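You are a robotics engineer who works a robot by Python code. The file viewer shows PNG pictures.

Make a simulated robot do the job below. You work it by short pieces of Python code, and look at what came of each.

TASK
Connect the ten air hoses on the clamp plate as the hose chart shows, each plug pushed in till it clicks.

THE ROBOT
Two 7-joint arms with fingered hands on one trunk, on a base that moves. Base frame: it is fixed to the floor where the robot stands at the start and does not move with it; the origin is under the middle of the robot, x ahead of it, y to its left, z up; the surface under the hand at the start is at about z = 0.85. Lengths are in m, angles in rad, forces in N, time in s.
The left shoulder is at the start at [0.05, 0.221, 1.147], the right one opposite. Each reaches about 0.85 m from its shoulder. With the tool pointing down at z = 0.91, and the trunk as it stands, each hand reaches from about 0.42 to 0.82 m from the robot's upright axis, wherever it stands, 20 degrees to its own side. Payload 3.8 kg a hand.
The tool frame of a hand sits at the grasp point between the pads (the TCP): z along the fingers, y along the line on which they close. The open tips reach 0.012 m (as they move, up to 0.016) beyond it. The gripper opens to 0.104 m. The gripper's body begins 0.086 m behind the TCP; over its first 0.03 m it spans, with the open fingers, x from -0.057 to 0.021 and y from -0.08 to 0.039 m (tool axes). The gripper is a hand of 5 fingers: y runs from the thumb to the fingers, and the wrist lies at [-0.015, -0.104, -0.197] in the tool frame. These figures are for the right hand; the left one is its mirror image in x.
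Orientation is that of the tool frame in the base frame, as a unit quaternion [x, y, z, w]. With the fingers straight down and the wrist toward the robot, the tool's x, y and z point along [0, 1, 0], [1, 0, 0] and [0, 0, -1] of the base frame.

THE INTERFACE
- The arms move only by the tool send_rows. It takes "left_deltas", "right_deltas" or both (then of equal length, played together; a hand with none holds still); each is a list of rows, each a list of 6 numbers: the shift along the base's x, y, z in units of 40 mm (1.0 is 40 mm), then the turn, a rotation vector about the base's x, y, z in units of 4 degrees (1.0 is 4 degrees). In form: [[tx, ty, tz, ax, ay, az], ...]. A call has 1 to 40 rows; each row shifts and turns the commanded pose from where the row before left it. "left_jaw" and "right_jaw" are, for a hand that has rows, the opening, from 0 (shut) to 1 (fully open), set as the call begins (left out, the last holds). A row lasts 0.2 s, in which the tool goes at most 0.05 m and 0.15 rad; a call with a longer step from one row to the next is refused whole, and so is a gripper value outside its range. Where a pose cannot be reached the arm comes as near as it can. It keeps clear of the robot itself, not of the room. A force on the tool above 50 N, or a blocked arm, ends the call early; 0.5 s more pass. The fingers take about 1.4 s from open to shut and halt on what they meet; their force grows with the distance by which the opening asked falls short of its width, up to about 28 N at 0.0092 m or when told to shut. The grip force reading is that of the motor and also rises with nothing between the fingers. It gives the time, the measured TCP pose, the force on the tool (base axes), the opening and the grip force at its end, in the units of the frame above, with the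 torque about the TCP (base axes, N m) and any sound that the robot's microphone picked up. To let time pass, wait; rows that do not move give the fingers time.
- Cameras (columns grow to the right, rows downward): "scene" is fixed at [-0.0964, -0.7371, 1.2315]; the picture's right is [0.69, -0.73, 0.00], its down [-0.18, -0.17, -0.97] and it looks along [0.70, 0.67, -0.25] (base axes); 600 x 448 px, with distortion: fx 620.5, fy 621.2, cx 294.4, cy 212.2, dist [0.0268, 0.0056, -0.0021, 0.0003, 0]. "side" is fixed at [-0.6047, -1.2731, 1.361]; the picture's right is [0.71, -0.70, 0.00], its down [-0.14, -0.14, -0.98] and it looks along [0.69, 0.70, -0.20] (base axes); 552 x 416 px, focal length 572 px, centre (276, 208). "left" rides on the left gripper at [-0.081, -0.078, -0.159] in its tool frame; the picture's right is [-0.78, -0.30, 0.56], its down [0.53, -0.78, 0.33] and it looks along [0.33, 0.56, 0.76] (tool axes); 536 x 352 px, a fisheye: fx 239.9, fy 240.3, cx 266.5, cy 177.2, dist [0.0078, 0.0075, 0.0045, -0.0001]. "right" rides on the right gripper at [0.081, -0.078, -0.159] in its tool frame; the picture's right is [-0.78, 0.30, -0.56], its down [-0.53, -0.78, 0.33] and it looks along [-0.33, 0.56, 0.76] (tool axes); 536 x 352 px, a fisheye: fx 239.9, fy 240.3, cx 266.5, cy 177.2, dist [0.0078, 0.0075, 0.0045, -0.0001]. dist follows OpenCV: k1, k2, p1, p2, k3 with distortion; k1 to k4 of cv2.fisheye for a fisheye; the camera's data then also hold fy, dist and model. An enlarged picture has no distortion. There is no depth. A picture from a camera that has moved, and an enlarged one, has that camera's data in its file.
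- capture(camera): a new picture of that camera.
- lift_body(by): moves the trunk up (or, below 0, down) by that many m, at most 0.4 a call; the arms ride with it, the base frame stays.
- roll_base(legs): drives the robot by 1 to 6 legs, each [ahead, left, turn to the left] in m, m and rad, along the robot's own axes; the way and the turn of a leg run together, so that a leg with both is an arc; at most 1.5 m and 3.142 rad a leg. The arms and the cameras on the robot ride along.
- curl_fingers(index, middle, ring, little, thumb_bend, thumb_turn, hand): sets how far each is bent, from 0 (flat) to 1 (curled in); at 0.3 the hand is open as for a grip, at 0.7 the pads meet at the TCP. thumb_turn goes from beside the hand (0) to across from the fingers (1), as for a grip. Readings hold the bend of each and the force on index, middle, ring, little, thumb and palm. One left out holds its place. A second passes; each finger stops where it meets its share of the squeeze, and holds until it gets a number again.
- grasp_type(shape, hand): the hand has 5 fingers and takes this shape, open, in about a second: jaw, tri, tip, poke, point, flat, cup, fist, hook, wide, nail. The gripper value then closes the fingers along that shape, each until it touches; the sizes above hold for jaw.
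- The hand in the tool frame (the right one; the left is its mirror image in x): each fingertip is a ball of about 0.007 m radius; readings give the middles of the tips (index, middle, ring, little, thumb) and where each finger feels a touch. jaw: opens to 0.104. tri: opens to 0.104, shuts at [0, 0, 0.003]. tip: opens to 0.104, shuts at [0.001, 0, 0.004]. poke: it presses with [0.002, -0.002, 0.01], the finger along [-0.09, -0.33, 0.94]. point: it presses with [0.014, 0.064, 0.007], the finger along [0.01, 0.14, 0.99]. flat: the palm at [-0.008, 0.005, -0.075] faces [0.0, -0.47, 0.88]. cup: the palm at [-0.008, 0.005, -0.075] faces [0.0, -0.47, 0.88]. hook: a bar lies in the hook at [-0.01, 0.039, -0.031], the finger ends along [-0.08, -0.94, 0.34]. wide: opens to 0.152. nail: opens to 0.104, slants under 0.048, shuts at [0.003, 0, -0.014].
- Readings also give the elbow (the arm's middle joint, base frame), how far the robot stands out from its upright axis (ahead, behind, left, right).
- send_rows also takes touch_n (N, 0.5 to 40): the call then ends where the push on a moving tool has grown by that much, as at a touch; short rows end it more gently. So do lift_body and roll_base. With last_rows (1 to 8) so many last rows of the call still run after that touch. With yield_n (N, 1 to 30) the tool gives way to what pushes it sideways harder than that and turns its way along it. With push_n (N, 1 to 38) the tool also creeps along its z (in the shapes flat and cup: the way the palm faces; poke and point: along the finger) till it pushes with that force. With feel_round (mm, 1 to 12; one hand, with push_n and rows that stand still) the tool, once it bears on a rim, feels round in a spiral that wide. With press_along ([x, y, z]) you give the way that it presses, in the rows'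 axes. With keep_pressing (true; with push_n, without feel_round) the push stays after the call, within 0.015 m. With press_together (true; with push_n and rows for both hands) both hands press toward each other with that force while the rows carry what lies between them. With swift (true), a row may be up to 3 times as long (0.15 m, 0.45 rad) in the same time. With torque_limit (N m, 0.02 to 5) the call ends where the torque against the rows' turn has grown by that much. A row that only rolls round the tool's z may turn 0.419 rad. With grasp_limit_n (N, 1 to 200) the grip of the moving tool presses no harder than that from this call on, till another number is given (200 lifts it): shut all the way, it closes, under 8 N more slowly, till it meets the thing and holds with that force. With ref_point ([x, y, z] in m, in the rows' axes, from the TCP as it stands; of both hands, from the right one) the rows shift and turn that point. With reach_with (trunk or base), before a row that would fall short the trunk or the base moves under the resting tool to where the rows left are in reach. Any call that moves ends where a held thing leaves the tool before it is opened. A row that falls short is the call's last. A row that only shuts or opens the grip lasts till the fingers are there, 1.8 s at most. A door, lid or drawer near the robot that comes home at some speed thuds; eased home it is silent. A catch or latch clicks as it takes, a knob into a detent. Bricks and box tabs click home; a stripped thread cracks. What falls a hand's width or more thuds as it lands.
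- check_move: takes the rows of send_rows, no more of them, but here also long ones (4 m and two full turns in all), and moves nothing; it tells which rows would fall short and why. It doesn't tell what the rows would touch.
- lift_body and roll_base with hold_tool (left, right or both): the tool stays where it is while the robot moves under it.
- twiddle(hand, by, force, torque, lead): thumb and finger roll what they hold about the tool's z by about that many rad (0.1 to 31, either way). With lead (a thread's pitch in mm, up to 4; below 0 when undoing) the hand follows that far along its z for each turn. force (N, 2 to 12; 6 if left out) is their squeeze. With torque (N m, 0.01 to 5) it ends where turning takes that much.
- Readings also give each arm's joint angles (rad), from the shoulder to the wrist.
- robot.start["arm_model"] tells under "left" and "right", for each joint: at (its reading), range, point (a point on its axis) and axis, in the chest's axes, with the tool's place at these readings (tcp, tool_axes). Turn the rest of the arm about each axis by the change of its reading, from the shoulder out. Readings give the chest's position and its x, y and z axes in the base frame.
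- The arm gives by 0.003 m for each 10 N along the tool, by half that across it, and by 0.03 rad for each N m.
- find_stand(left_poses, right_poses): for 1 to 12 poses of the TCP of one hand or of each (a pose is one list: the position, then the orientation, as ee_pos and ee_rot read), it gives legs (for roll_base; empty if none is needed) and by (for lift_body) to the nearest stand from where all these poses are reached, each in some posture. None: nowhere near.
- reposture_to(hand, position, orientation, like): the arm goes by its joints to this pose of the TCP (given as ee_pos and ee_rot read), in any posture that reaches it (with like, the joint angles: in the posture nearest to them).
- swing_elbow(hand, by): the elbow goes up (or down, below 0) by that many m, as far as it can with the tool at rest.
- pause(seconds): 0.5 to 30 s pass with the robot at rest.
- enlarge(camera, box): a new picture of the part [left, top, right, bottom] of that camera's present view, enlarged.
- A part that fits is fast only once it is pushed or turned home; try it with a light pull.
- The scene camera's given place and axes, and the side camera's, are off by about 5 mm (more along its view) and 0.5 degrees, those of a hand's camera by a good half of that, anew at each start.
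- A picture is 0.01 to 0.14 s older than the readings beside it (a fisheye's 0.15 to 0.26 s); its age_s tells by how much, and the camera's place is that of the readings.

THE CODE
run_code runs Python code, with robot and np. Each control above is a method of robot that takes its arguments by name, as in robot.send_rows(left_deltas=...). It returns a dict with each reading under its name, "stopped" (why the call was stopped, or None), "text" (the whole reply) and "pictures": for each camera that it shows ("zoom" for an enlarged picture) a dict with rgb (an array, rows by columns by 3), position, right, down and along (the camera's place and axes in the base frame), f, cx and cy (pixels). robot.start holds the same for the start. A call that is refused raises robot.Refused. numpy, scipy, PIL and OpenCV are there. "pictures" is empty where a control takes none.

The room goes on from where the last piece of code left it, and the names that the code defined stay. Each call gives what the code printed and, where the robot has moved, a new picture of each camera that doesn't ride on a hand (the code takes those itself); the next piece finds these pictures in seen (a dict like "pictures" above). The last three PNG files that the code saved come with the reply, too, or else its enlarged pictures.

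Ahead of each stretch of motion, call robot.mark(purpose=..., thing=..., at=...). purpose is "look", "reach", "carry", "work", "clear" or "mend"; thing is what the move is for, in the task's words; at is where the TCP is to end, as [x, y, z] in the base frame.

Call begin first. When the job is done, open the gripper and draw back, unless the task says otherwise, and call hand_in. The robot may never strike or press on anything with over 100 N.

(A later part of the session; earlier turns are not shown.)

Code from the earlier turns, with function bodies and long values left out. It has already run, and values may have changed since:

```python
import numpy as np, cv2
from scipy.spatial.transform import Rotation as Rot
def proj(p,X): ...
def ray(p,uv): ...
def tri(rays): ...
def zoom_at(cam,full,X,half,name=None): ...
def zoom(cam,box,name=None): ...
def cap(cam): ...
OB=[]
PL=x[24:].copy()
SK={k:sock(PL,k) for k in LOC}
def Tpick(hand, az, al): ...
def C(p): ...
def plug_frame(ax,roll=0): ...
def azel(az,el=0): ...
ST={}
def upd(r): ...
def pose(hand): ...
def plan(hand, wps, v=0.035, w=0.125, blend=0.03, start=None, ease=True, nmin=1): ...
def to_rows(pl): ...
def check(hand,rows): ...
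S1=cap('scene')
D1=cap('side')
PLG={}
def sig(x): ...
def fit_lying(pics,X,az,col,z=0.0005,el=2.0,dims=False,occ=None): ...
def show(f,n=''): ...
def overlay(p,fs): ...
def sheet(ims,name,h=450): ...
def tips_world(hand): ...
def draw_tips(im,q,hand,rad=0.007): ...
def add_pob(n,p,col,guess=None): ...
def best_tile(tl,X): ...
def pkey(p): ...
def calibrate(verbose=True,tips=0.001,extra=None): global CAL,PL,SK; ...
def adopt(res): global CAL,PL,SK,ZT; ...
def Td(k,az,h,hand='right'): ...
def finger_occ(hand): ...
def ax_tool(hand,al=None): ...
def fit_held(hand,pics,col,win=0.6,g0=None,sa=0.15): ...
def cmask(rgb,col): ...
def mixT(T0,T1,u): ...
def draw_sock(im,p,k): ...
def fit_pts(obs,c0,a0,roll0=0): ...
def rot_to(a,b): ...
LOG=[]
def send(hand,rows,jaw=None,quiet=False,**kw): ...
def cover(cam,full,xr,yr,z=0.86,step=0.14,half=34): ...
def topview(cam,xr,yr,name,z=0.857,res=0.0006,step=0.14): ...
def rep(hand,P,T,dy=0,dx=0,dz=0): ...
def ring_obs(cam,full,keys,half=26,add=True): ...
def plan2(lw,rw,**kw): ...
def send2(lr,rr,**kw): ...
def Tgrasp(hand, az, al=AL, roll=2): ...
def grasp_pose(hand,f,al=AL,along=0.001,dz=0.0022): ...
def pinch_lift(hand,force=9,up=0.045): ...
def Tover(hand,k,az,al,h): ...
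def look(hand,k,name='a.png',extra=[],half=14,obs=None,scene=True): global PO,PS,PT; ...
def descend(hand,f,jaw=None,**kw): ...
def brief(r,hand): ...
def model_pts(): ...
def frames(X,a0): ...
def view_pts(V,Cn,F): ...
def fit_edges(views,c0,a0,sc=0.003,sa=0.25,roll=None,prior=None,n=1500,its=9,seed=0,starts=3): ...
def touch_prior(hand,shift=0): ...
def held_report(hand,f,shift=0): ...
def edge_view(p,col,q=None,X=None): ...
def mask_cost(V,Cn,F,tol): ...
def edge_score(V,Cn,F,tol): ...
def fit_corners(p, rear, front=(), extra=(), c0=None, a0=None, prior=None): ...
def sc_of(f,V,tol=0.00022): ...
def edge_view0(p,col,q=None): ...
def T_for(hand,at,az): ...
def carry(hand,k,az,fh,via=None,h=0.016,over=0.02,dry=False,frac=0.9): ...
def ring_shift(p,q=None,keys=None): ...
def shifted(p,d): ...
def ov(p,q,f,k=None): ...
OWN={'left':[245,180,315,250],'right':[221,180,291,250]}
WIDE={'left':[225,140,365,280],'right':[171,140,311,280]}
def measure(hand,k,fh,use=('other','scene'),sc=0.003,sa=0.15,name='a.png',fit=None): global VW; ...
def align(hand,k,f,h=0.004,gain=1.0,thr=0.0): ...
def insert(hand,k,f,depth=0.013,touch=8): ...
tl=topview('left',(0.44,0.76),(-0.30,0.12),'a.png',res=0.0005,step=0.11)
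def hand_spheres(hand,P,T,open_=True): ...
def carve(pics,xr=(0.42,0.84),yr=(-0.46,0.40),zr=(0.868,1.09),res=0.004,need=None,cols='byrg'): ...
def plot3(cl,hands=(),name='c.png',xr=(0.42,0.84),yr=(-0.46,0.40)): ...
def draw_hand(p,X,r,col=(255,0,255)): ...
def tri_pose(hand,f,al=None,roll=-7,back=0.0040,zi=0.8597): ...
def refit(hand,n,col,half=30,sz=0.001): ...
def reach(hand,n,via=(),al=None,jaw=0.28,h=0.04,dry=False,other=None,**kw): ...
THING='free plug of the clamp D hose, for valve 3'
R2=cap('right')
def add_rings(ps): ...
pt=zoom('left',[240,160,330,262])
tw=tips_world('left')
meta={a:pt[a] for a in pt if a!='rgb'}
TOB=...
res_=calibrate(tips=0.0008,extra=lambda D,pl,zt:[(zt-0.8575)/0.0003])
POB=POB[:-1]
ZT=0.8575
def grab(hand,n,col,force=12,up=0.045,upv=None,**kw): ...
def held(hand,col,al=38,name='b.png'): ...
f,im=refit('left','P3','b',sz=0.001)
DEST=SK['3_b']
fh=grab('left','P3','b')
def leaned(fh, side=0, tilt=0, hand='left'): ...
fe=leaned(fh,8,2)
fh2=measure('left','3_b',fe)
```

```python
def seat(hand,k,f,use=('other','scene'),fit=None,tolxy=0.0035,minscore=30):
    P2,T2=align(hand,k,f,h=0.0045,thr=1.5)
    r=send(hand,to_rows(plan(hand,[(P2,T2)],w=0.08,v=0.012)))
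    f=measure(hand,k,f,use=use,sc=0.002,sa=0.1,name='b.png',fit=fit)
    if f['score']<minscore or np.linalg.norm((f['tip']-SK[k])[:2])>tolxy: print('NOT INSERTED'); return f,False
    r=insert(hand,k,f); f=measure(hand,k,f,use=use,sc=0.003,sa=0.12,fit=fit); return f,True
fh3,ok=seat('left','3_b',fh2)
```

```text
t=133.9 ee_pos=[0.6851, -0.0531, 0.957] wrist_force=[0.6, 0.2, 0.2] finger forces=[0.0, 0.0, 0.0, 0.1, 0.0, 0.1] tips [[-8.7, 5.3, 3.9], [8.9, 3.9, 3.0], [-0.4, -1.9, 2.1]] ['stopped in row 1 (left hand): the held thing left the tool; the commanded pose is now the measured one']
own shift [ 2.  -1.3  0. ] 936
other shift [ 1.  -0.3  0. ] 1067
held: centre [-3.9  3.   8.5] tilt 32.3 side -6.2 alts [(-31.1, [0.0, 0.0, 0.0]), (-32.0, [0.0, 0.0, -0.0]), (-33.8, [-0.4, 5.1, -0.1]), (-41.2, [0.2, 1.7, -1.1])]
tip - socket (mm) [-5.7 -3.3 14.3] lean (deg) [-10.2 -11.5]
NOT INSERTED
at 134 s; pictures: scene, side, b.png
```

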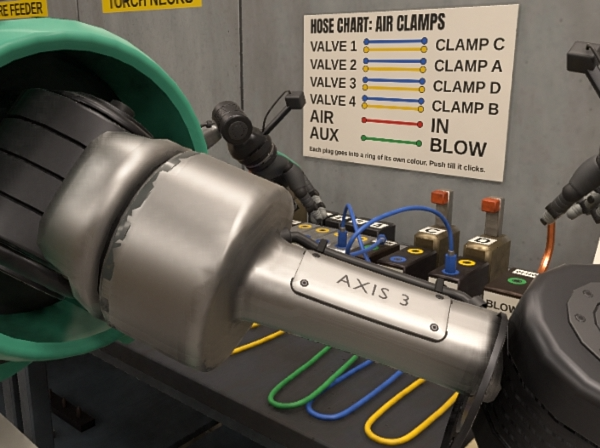

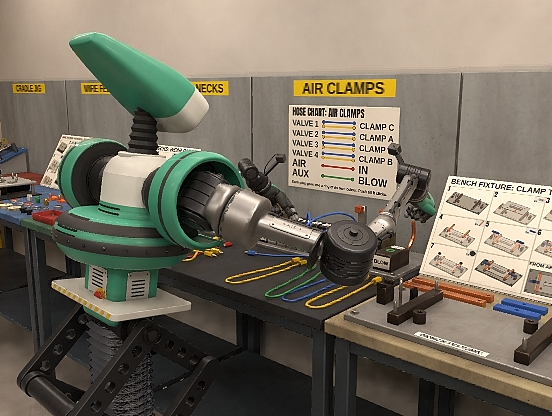

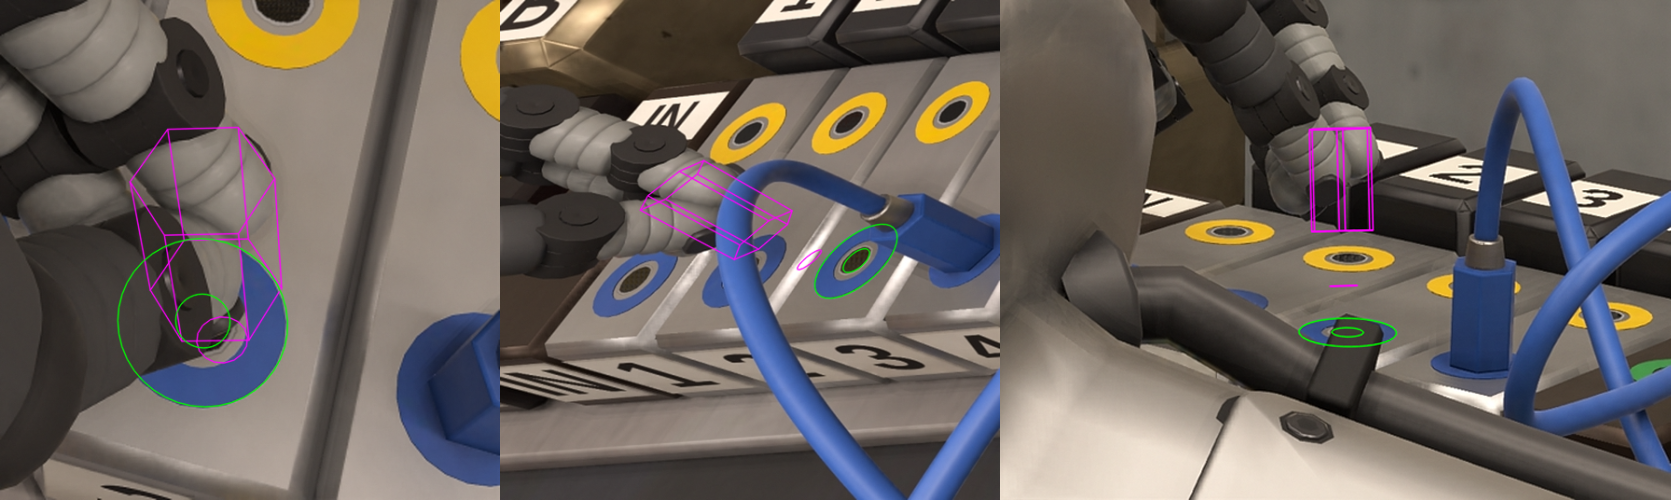

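```python
L2=cap('left'); R2=cap('right'); X=np.array([0.70,-0.16,0.93])
a=zoom_at('left',C(L2),X,85); b=zoom_at('right',C(R2),X+[-0.03,0,0],60); c=zoom('scene',[300,180,480,315]); sheet([a,b],'a.png',700); sheet([c,L2],'b.png',448)
```

```text
at 136 s; pictures: a.png, b.png
```

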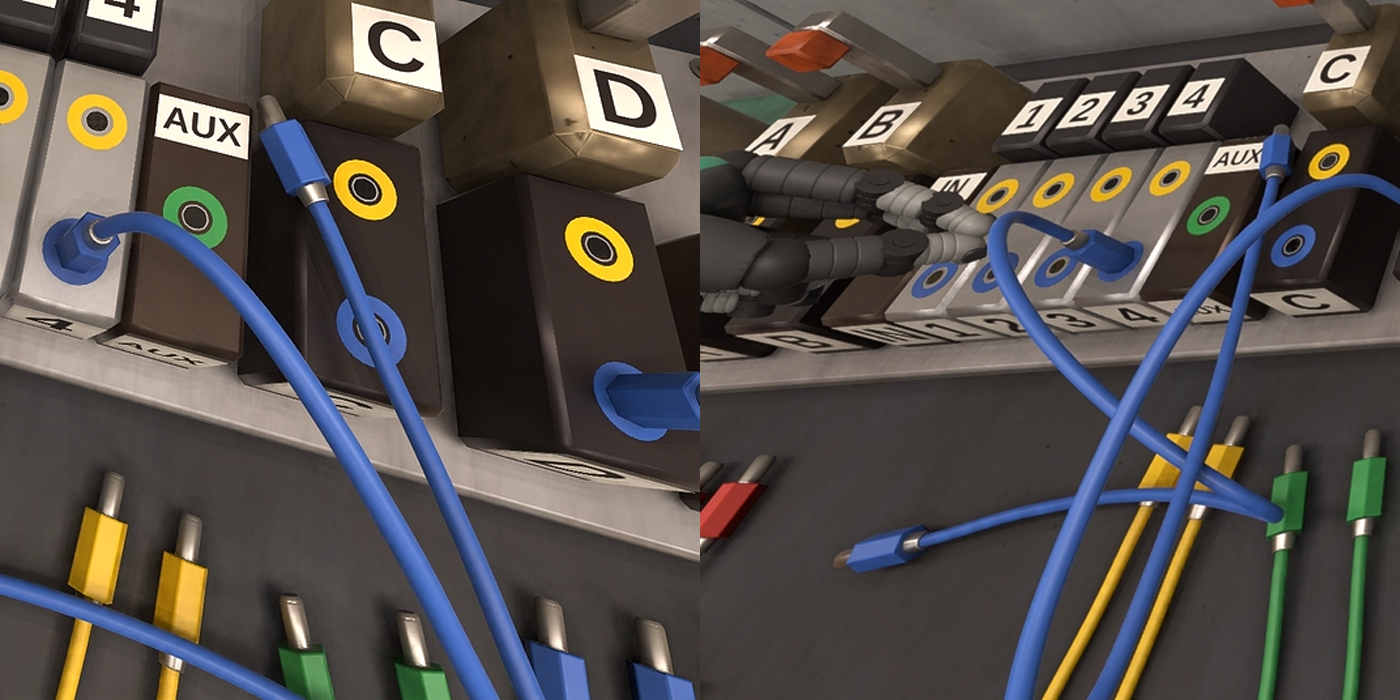

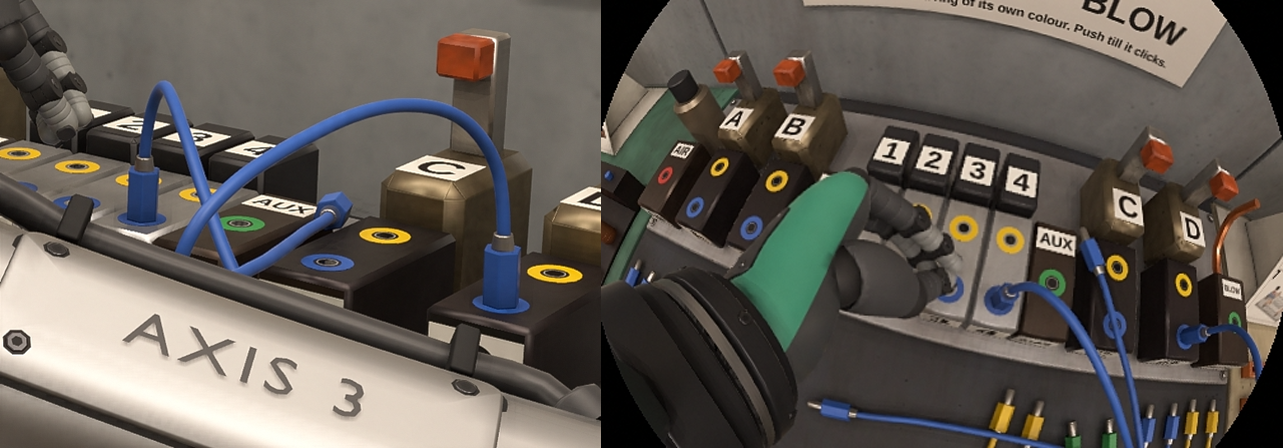

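```python
def locate(n,col,X,az,el=0,cams_=('left','right'),sc=0.004,sa=0.15,name='a.png',z=None):
    X=np.array(X,float); ps=[]
    for cn in cams_:
        fu=C(cap(cn)) if cn in('left','right') else C(S1 if cn=='scene' else D1)
        hf=37 if cn in('scene','side') else int(np.clip(240*0.04/np.linalg.norm(X-fu['position']),11,45)); ps.append(zoom_at(cn,fu,X,hf))
    pr=None if z is None else (lambda Cn,F:0.5*((Cn[:,2]-X[2])/z)**2)
    f=fit_edges([edge_view(p,col,X=X) for p in ps],X,azel(az,el),sc=sc,sa=sa,its=13,starts=4,prior=pr); show(f,n); print(f['alts']); PLG[n]=f
    sheet([overlay(p,f) for p in ps],name,450); return f
X,e=tri([ray(C(a),(293*536/700,157*536/700)),ray(C(b),((1276-700)*536/700,155*536/700))]); print(X,e)
f=locate('P3','b',X,25,10,('left','right','scene'))
```

```text
[ 0.75584895 -0.17642175  0.91870357] [np.float64(7.023455574615568e-05), np.float64(7.02345557459169e-05)]
P3 [ 0.7559 -0.1767  0.9181] az 25.0 el -4.8 roll 46 cost -68.9 
[(68.9, [0.0, 0.0, 0.0]), (68.6, [-0.0, 0.0, -0.0]), (67.6, [-0.0, -0.0, -0.0]), (65.7, [-0.1, 0.2, -0.3])]
at 136 s; pictures: a.png
```

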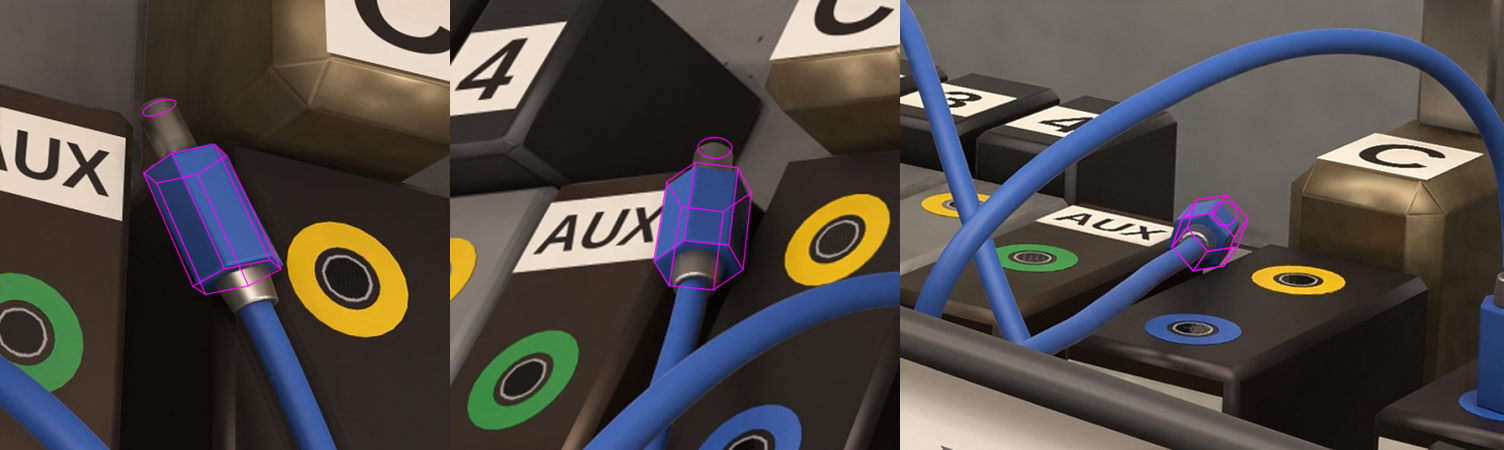

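```python
THING='slipped plug of the clamp D hose, for valve 3'
_mark=robot.mark
f=PLG['P3']; Pg,Tg=tri_pose('left',f,52,zi=0.9210); print(Pg)
P,T=pose('left'); pre=Pg+[-0.005,-0.002,0.04]
wps=[(P+[-0.005,0.01,0.05],mixT(T,Tg,0.1)),(np.array([0.71,-0.10,1.05]),mixT(T,Tg,0.55)),(pre+[0,0,0.035],Tg),(pre,Tg,0.018)]
pl=plan('left',wps,v=0.03); print(check('left',to_rows(pl)))
robot.mark(purpose='mend',thing=THING,at=list(map(float,Pg)))
r=send('left',to_rows(pl),jaw=0.27)
f,im=refit('left','P3','b',sz=0.001); R2=cap('right'); b=zoom_at('right',C(R2),[0.68,-0.17,0.96],45); sheet([im,b],'a.png',500)
```

```text
[ 0.75183989 -0.17753795  0.92587761]
every row is in reach
left fingertips at the last pose, as now bent (base frame): [[0.743, -0.186, 0.96], [0.755, -0.179, 0.969], [0.726, -0.175, 1.035], [0.731, -0.169, 1.045], [0.746, -0.178, 0.965]]
t=140.3 ee_pos=[0.7462, -0.1807, 0.9675] wrist_force=[-0.2, 0.0, 0.0] finger forces=[0.1, 0.1, 0.1, 0.0, 0.0, 0.0] tips [[-9.6, 20.7, 4.0], [7.7, 19.9, 3.3], [-0.5, -21.6, 3.6]] 
P3 [ 0.7545 -0.1748  0.9167] az 26.2 el -6.1 roll 43 cost -27.6 
 shift [-1.4  1.9 -1.4] [(27.6, [0.0, 0.0, 0.0]), (26.7, [0.1, 0.0, -0.0])]
at 140 s; pictures: scene, side, a.png
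```

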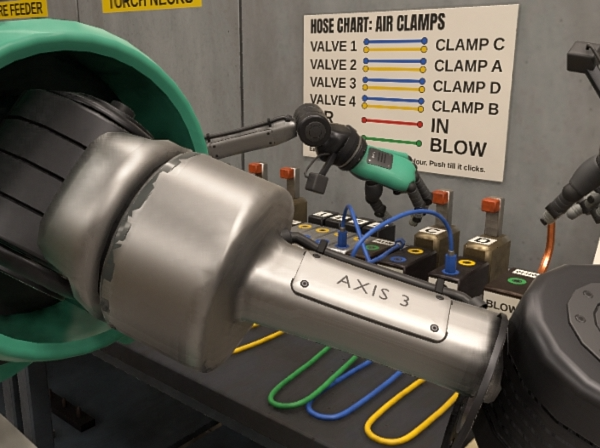

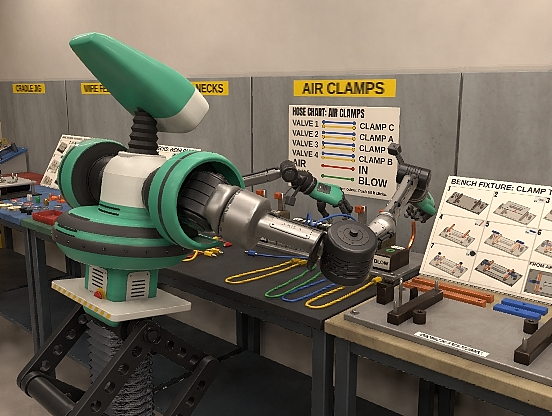

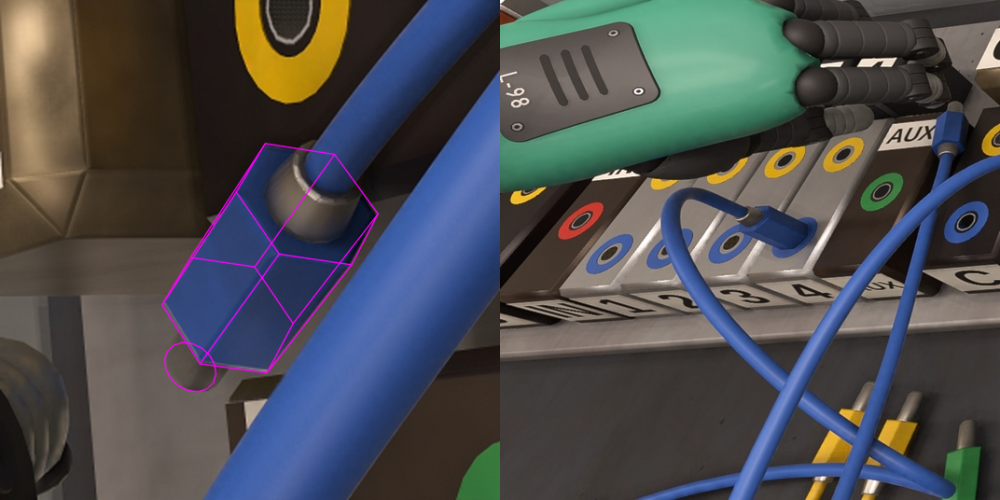

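```python
def held_report(hand,f,shift=0):
    P,T=pose(hand); f['ct']=T.T@(f['c']-P-shift); f['at']=T.T@f['ax']; f['ut']=T.T@plug_frame(f['ax'],f['roll'])[1]; s=1 if hand=='right' else -1
    f['tilt']=np.degrees(np.arctan2(-s*f['at'][0],f['at'][2])); f['side']=np.degrees(np.arcsin(f['at'][1]))
    print('held: centre',np.round(f['ct']*1000,1),'tilt %.1f side %.1f'%(f['tilt'],f['side']),'alts',f['alts'])
def leaned(fh,side=0,tilt=0,hand='left'):
    s=1 if hand=='right' else -1; al=np.arctan2(-s*fh['at'][0],fh['at'][2])+np.radians(tilt); sd=np.arcsin(fh['at'][1])+np.radians(side)
    at=np.array([-s*np.sin(al)*np.cos(sd),np.sin(sd),np.cos(al)*np.cos(sd)]); return dict(at=at,ct=fh['ct']+0.007*(at-fh['at']),ut=fh['ut'])
def measure(hand,k,fh,use=('other','scene'),sc=0.003,sa=0.12,name='a.png',fit=None,starts=2):
    global VW
    other='left' if hand=='right' else 'right'; col=k[-1]; P,T=pose(hand)
    c0=P+T@fh['ct']; a0=T@fh['at']; X=(c0+SK[k])/2; raw={}
    pw=zoom(hand,WIDE[hand])
    if 'other' in use:
        fo=C(cap(other)); hf=int(np.clip(240*0.05/np.linalg.norm(X-fo['position']),12,60)); raw['other']=zoom_at(other,fo,X,hf)
    for cn,fu,hf in(('scene',S1,37),('side',D1,34)):
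        if cn in use: raw[cn]=zoom_at(cn,C(fu),X,hf)
    po=zoom(hand,OWN[hand]); d,n=ring_shift(pw); c0=c0-d; VW={'own':(po,shifted(po,d))}; s='own shift %s %d'%(np.round(d[:2]*1000,1),n)
    for cn,p in raw.items():
        if cn=='other':
            d2,n=ring_shift(p); d2=d2*(n>60); s+=' other %s %d'%(np.round(d2[:2]*1000,1),n); VW[cn]=(p,shifted(p,d2))
        else: VW[cn]=(p,C(p))
    V=[edge_view(p,col,q,c0) for n_,(p,q) in VW.items() if fit is None or n_ in fit]
    _,u,v=plug_frame(a0); uw=T@fh['ut']; ro=np.arctan2(uw@v,uw@u)
    f=fit_edges(V,c0,a0,sc=sc,sa=sa,its=12,starts=starts,roll=ro,n=1100); held_report(hand,f,-d); f['d']=d; f['pw']=pw
    print(s,'| tip - socket (mm)',np.round((f['tip']-SK[k])*1000,1),'lean (deg)',np.round(np.degrees(f['ax'][:2]),1))
    f['ims']=[ov(p,q,f,k) for p,q in VW.values()]
    if name: sheet(f['ims'],name,500)
    return f
def holding(hand): return ST[hand+'_finger forces'][4]>1.5 and ST[hand+'_fingertips'][0][1]-ST[hand+'_fingertips'][4][1]>0.016
def seat(hand,k,f,use=('other','scene'),fit=None,tolxy=0.0035,minscore=25):
    if f['score']<minscore or not holding(hand): print('UNSURE'); return f,False
    if np.linalg.norm((f['tip']-SK[k])[:2])>0.002 or np.linalg.norm(f['ax'][:2])>0.07 or f['tip'][2]-SK[k][2]>0.009:
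        P2,T2=align(hand,k,f,h=0.0045,thr=1.5)
        r=send(hand,to_rows(plan(hand,[(P2,T2)],w=0.08,v=0.012)))
        if r['stopped']: return f,False
        f=measure(hand,k,f,use=use,sc=0.002,sa=0.08,name='b.png',fit=fit)
    if f['score']<minscore or np.linalg.norm((f['tip']-SK[k])[:2])>tolxy or not holding(hand): print('NOT INSERTED'); return f,False
    r=insert(hand,k,f); f=measure(hand,k,f,use=use,sc=0.003,sa=0.12,fit=fit); return f,True
f['c']=(f['c']+PLG['P3']['c'])/2; PLG['P3']=f; DEST=SK['3_b']
fh=grab('left','P3','b',force=22,al=52,zi=0.9212,up=0.04)
if holding('left') and 22<fh['tilt']<58 and fh['score']>12:
    fe=leaned(fh,4,1)
    r=carry('left','3_b',-40,fe,via=[(0.738,-0.15,1.015),(0.703,-0.08,1.05),(0.683,-0.052,1.02)],h=0.010)
    fh2=measure('left','3_b',fe,name='c.png')
    fh3,ok=seat('left','3_b',fh2)
```

```text
t=141.5 ee_pos=[0.7532, -0.1758, 0.9266] wrist_force=[-0.3, -0.3, 2.2] finger forces=[0.1, 0.0, 0.1, 0.0, 2.0, 0.0] tips [[-9.6, 20.7, 4.0], [7.7, 19.9, 3.3], [0.6, -22.1, 3.2]] 
t=142.9 ee_pos=[0.7515, -0.1773, 0.9273] wrist_force=[1.5, -1.6, 4.4] finger forces=[5.5, 7.7, 0.0, 0.0, 10.0, 0.0] tips [[-7.9, 12.1, 3.1], [9.5, 8.5, 4.0], [1.2, -11.4, 3.5]] 
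t=143.9 ee_pos=[0.7511, -0.1757, 0.9284] wrist_force=[0.2, 0.1, 3.1] finger forces=[3.0, 0.0, 0.1, 0.0, 0.1, 0.1] tips [[-8.4, 3.7, 4.1], [9.6, 3.4, 4.6], [0.6, -4.5, 3.5]] ['stopped in row 3 (left hand): the held thing left the tool; the commanded pose is now the measured one']
[[-0.0114, 0.0033, 0.0102], None, None, None, None]
held: centre [-2.9  0.6 11. ] tilt 23.0 side 22.9 alts [(-2.5, [0.0, 0.0, 0.0]), (-2.5, [-0.1, 0.1, -0.0]), (-2.6, [-0.1, 0.0, 0.0]), (-2.6, [0.0, 0.0, 0.0])]
at 144 s; pictures: scene, side, b.png
```

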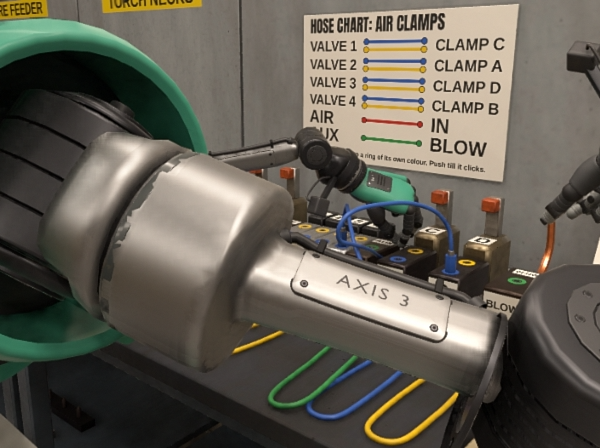

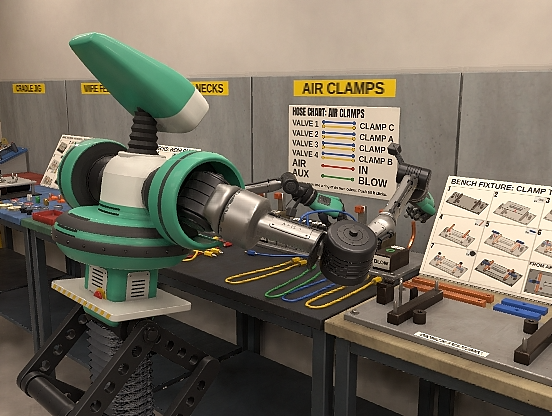

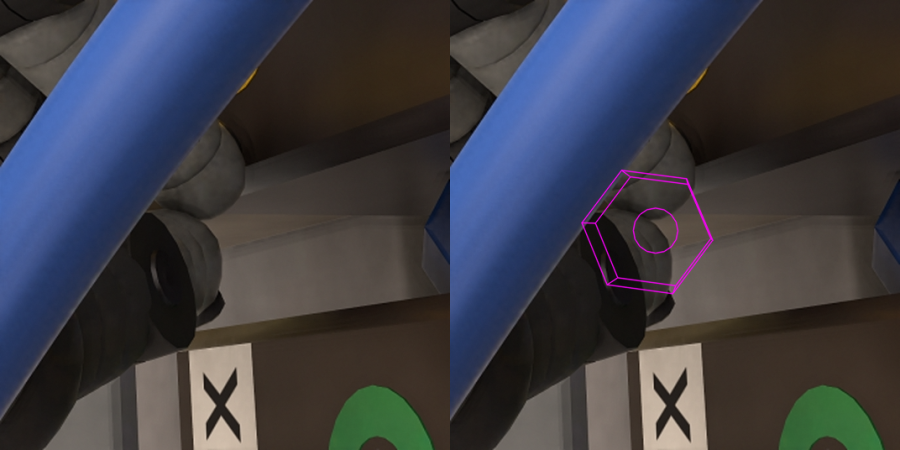

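```python
L2=cap('left'); R2=cap('right'); X=np.array([0.72,-0.18,0.89])
a=zoom_at('left',C(L2),X,70); b=zoom_at('right',C(R2),X+[-0.03,0,0],50); c=zoom('scene',[300,180,480,315]); sheet([a,b],'a.png',700); sheet([c,L2],'b.png',448)
for t_ in LOG[-3:]: print([l for l in t_.split('\n') if l.startswith(('left_touch','left_bend','left_grip'))])
```

```text
['left_grip_force: 0.0', 'left_bend: [0.6, 0.59, 0.95, 0.96, 0.59, 1.0]', 'left_touch: [-, -, -, -, [-0.0034, -0.0251, 0.0118]]']
['left_grip_force: 21.7', 'left_bend: [0.66, 0.69, 0.96, 0.97, 0.66, 1.0]', 'left_touch: [[-0.0076, 0.0071, 0.0044], [0.0047, 0.0043, 0.0114], -, -, [-0.0005, -0.0076, 0.0044]]']
['left_grip_force: 18.7', 'left_bend: [0.7, 0.71, 0.95, 0.96, 0.7, 1.0]', 'left_touch: [[-0.0114, 0.0033, 0.0102], -, -, -, -]']
at 144 s; pictures: a.png, b.png
```

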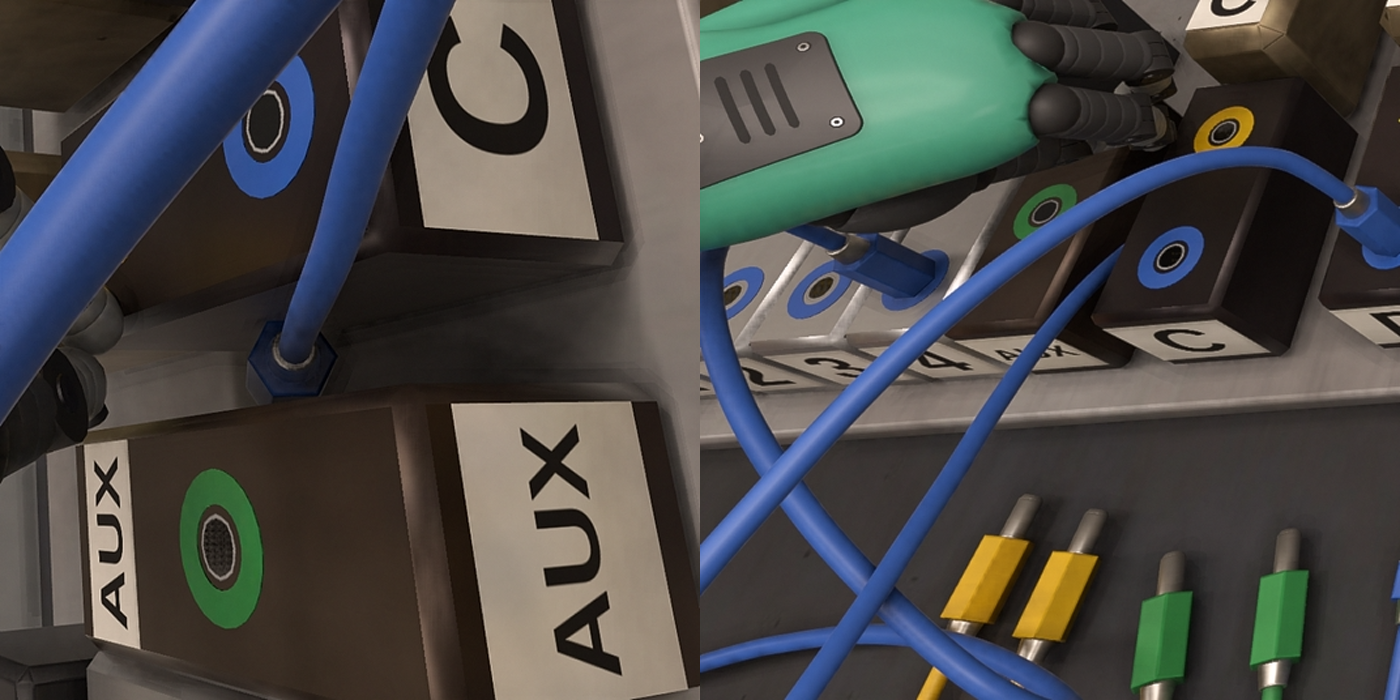

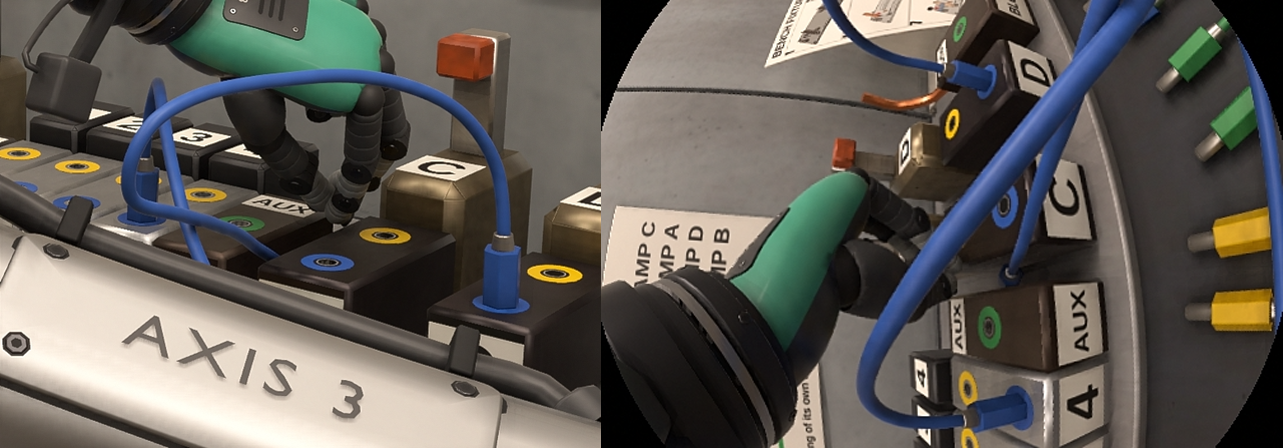

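```python
def stereo_line(pa,A,pb,B):
    A=np.array(A,float); B=np.array(B,float); Bd=np.concatenate([np.linspace(B[i],B[i+1],30) for i in range(len(B)-1)]); rb=[ray(C(pb),u) for u in Bd]; out=[]
    for u in A:
        ra=ray(C(pa),u); c=[tri([ra,r_]) for r_ in rb]; i=int(np.argmin([e[0] for X,e in c])); out.append(np.r_[c[i][0],c[i][1][0]])
    return np.array(out)
k=536/700
Bv=np.array([(420,255),(385,285),(340,340),(300,405),(255,480),(210,555),(170,620),(120,700)])*k
print(np.round(stereo_line(b,Bv,c,[(275,255),(250,238),(220,222),(190,213),(160,208),(140,202),(128,185)]),4))
print(np.round(stereo_line(b,Bv,a,np.array([(293,350),(310,300),(335,225),(360,155),(390,75),(420,0)])*k),4))
d=zoom_at('right',C(R2),[0.56,-0.25,0.95],75); e=zoom('side',[280,190,400,280]); sheet([d,e],'a.png',600)
```

```text
[[ 7.043e-01 -1.782e-01  9.047e-01  2.100e-03]
 [ 6.880e-01 -1.826e-01  9.141e-01  1.000e-04]
 [ 6.625e-01 -1.908e-01  9.276e-01  0.000e+00]
 [ 6.376e-01 -2.015e-01  9.391e-01  0.000e+00]
 [ 6.133e-01 -2.122e-01  9.501e-01  1.000e-04]
 [ 5.928e-01 -2.205e-01  9.589e-01  1.000e-04]
 [ 5.774e-01 -2.263e-01  9.651e-01  0.000e+00]
 [ 5.607e-01 -2.319e-01  9.718e-01  0.000e+00]]
[[ 0.705  -0.1792  0.9027  0.    ]
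 [ 0.6884 -0.1817  0.9132  0.    ]
 [ 0.6628 -0.1901  0.9269  0.    ]
 [ 0.6378 -0.2007  0.9383  0.    ]
 [ 0.621  -0.1986  0.9444  0.0074]
 [ 0.6062 -0.1963  0.9501  0.0146]
 [ 0.5943 -0.1945  0.9551  0.0202]
 [ 0.5809 -0.1928  0.961   0.0265]]
at 144 s; pictures: a.png
```

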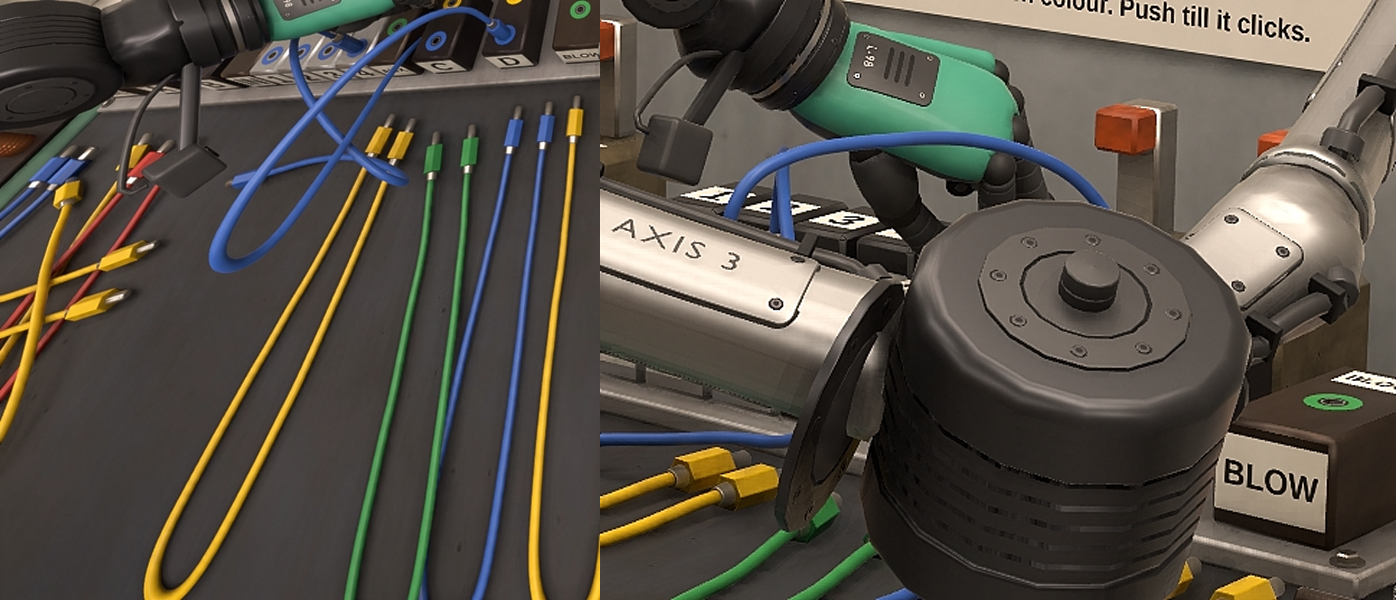

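```python
V4h=stereo_line(b,np.array([(712,280),(722,370),(760,445),(820,530),(880,590),(950,640)])*k-[536,0],c,[(157,80),(165,105),(175,170),(190,230),(203,265),(225,330)]); print(np.round(V4h,4))
def block_clear(X,r):
    # least gap of the hand's spheres to the socket blocks
    c_,s_=np.cos(PL[3]),np.sin(PL[3]); l=np.c_[(X[:,0]-PL[0])*c_+(X[:,1]-PL[1])*s_,-(X[:,0]-PL[0])*s_+(X[:,1]-PL[1])*c_,X[:,2]]
    B=[(-0.02,0.075,-0.128,0.128,PL[2]),(0.078,0.125,-0.083,0.083,PL[2]+0.012),(-0.045,0.2,-0.41,0.41,0.863),(-0.5,0.3,-0.5,0.5,0.85),(0.235,0.5,-1,1,2)]
    for y in(0.172,0.262,-0.172,-0.262): B+=[(-0.02,0.075,y-0.023,y+0.023,PL[2]),(0.085,0.15,y-0.028,y+0.028,0.948),(0.105,0.15,y-0.012,y+0.012,1.008)]
    for y in(0.352,-0.352): B+=[(-0.02,0.075,y-0.026,y+0.026,PL[2])]
    B+=[(0.09,0.15,0.33,0.375,0.99),(0.08,0.15,-0.36,-0.344,0.98)]
    g=[]
    for x0,x1,y0,y1,z in B:
        d=np.c_[np.maximum(np.maximum(x0-l[:,0],l[:,0]-x1),0),np.maximum(np.maximum(y0-l[:,1],l[:,1]-y1),0),np.maximum(l[:,2]-z,0)]; g.append((np.linalg.norm(d,axis=1)-r).min())
    return min(g)
def line_clear(X,r,Lp):
    D=np.concatenate([np.linspace(Lp[i],Lp[i+1],12) for i in range(len(Lp)-1)]); return (np.linalg.norm(X[:,None]-D[None],axis=2)-r[:,None]-0.003).min()
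H=np.array([0.668,-0.1885,0.9245])
for al in(56,66,73,85):
    Tg=Tpick('left',19,al); Pg=H-Tg@np.array([0,0,0.004]); X,r=hand_spheres('left',Pg,Tg)
    print(al,round(block_clear(X,r),4),round(line_clear(X,r,V4h[:,:3]),4))
print(block_clear(*hand_spheres('left',*pose('left'))),line_clear(*hand_spheres('left',*pose('left')),V4h[:,:3]))
```

```text
[[ 6.591e-01 -1.379e-01  9.913e-01  0.000e+00]
 [ 6.330e-01 -1.623e-01  9.895e-01  0.000e+00]
 [ 6.153e-01 -1.793e-01  9.810e-01  2.000e-04]
 [ 5.971e-01 -1.986e-01  9.677e-01  1.000e-04]
 [ 5.850e-01 -2.138e-01  9.557e-01  1.000e-04]
 [ 5.752e-01 -2.297e-01  9.430e-01  2.000e-04]]
56 0.0058 -0.0062
66 0.0071 -0.0105
73 0.008 -0.0122
85 0.0066 -0.0102
0.004521875398820769 0.007780149112990776
at 144 s; pictures: none, as the robot has not moved
```

```python
THING='hose of the plug that fell between AUX and C'
Tg=Tpick('left',19,63); Pg=H-Tg@np.array([0,0,0.004]); P,T=pose('left')
robot.mark(purpose='mend',thing=THING,at=list(map(float,Pg)))
r=send('left',to_rows(plan('left',[(P+[-0.005,0,0.045],T),(Pg+[0.005,0,0.05],Tg),(Pg,Tg,0.014)],v=0.025)),jaw=0.2,grasp_limit_n=12)
R2=cap('right'); P,T=pose('left'); a=zoom('left',WIDE['left']); b=zoom_at('right',C(R2),P,20); c=zoom_at('scene',C(S1),P,37)
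def mark_pts(p,Xs,col=(255,255,0)):
    im=p['rgb'].copy()
    for X in Xs: u=proj(C(p),X); cv2.drawMarker(im,(int(u[0]),int(u[1])),col,cv2.MARKER_CROSS,12,1)
    return im
G=P+T@np.array([0,0,0.004]); sheet([mark_pts(p,[G]) for p in(a,b,c)],'a.png',520)
```

```text
t=146.5 ee_pos=[0.6658, -0.1882, 0.9273] wrist_force=[0.3, -0.1, -0.1] finger forces=[0.0, 0.0, 0.0, 0.0, 0.1, 0.0] tips [[-8.5, 17.9, 4.1], [8.7, 17.6, 4.4], [-0.3, -18.2, 3.0]]
at 147 s; pictures: scene, side, a.png
```

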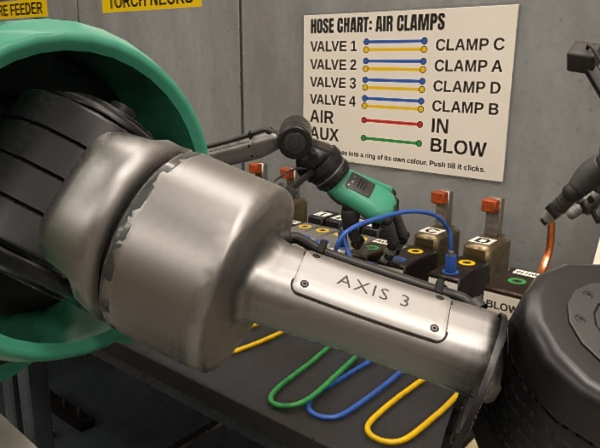

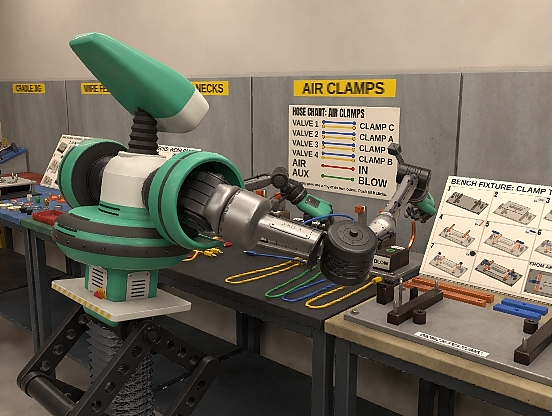

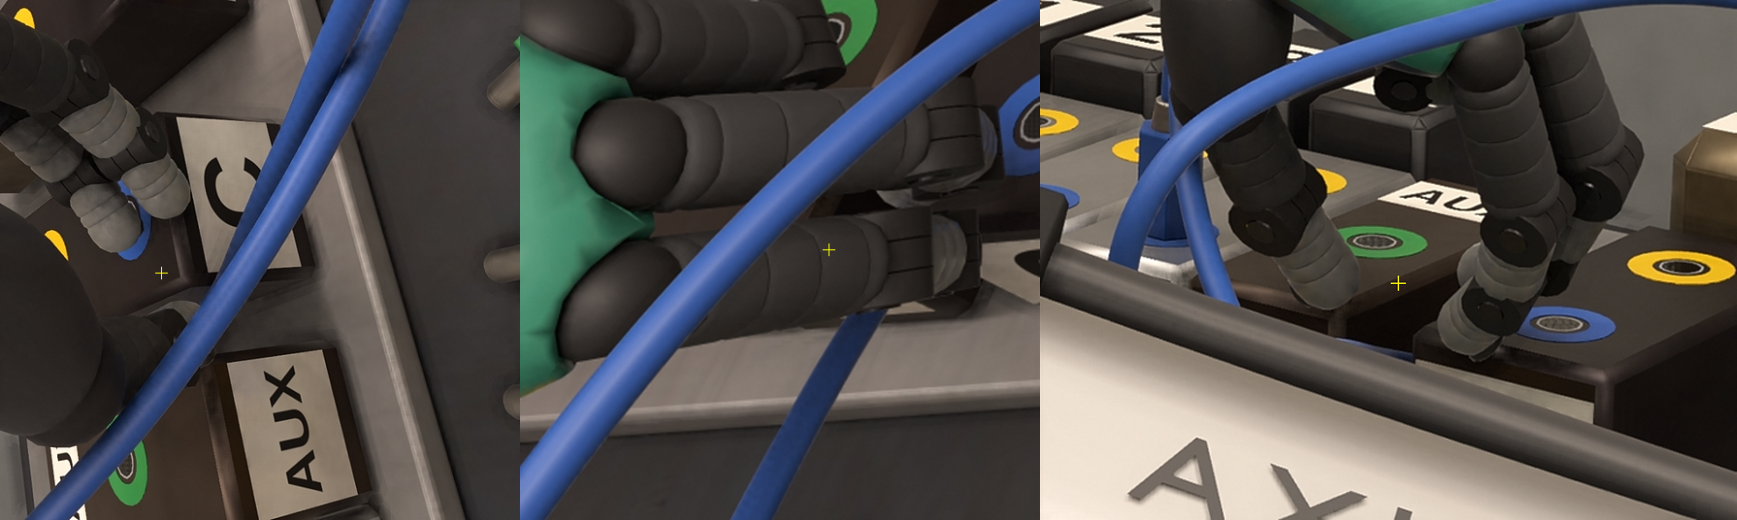

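```python
k=536/520
D1_=stereo_line(b,np.array([(866,318),(843,360),(818,410),(790,462),(762,510)])*k-[536,0],a,np.array([(222,290),(236,248),(262,180),(292,100),(329,0)])*k); print(np.round(D1_,4))
k2=448/520
print(np.round(stereo_line(c,(np.array([(1345,345),(1410,356)])-[1040,0])*k2,a,np.array([(222,290),(236,248),(262,180),(292,100),(329,0)])*k),4))
L2=cap('left'); d=zoom_at('right',C(R2),[0.58,-0.22,0.93],60); sheet([L2,d],'a.png',560)
```

```text
[[ 6.592e-01 -1.873e-01  9.081e-01  0.000e+00]
 [ 6.497e-01 -1.910e-01  9.121e-01  1.000e-04]
 [ 6.393e-01 -1.953e-01  9.160e-01  1.000e-04]
 [ 6.291e-01 -1.990e-01  9.201e-01  0.000e+00]
 [ 6.201e-01 -2.022e-01  9.239e-01  1.000e-04]]
[[ 0.6413 -0.1925  0.9166  0.    ]
 [ 0.6762 -0.1838  0.9015  0.002 ]]
at 147 s; pictures: a.png
```

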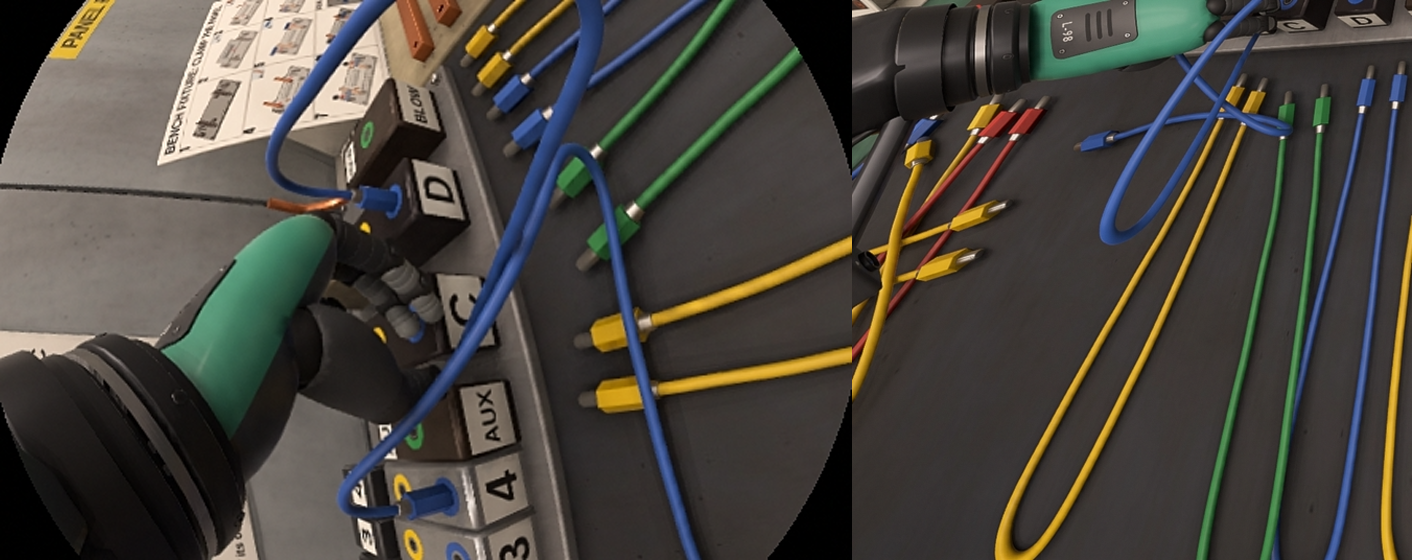

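```python
ha=azel(19,-25); H2=np.array([0.660,-0.190,0.921])
for ro in(15,25,32):
    Tg2=Rot.from_rotvec(ha*np.radians(ro)).as_matrix()@Tpick('left',19,63); Pg2=H2-Tg2@np.array([0,0,0.004]); X,r_=hand_spheres('left',Pg2,Tg2)
    print(ro,round(block_clear(X,r_),4),round(line_clear(X,r_,V4h[:,:3]),4),np.round(X[-1],3))
ro=25; Tg2=Rot.from_rotvec(ha*np.radians(ro)).as_matrix()@Tpick('left',19,63); Pg2=H2-Tg2@np.array([0,0,0.004])
rows=to_rows(plan('left',[(Pg2,Tg2)],w=0.1)); print(check('left',rows))
r=send('left',rows)
R2=cap('right'); P,T=pose('left'); a=zoom('left',WIDE['left']); b=zoom_at('right',C(R2),P,20); c=zoom_at('scene',C(S1),P,37)
G=P+T@np.array([0,0,0.004]); sheet([mark_pts(p,[G]) for p in(a,b,c)],'a.png',520)
```

```text
15 0.0034 -0.012 [ 0.531 -0.15   1.112]
25 0.002 -0.0024 [ 0.543 -0.17   1.123]
32 0.002 0.0037 [ 0.551 -0.186  1.128]
every row is in reach
left fingertips at the last pose, as now bent (base frame): [[0.654, -0.207, 0.91], [0.671, -0.207, 0.918], [0.661, -0.209, 0.983], [0.668, -0.211, 0.993], [0.658, -0.175, 0.929]]
t=148.2 ee_pos=[0.6592, -0.1933, 0.9231] wrist_force=[-0.5, -0.1, 0.8] finger forces=[0.0, 0.6, 0.0, 0.1, 0.0, 0.1] tips [[-8.5, 17.9, 4.1], [8.7, 17.6, 4.4], [-1.2, -18.3, 3.5]]
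at 148 s; pictures: scene, side, a.png
```

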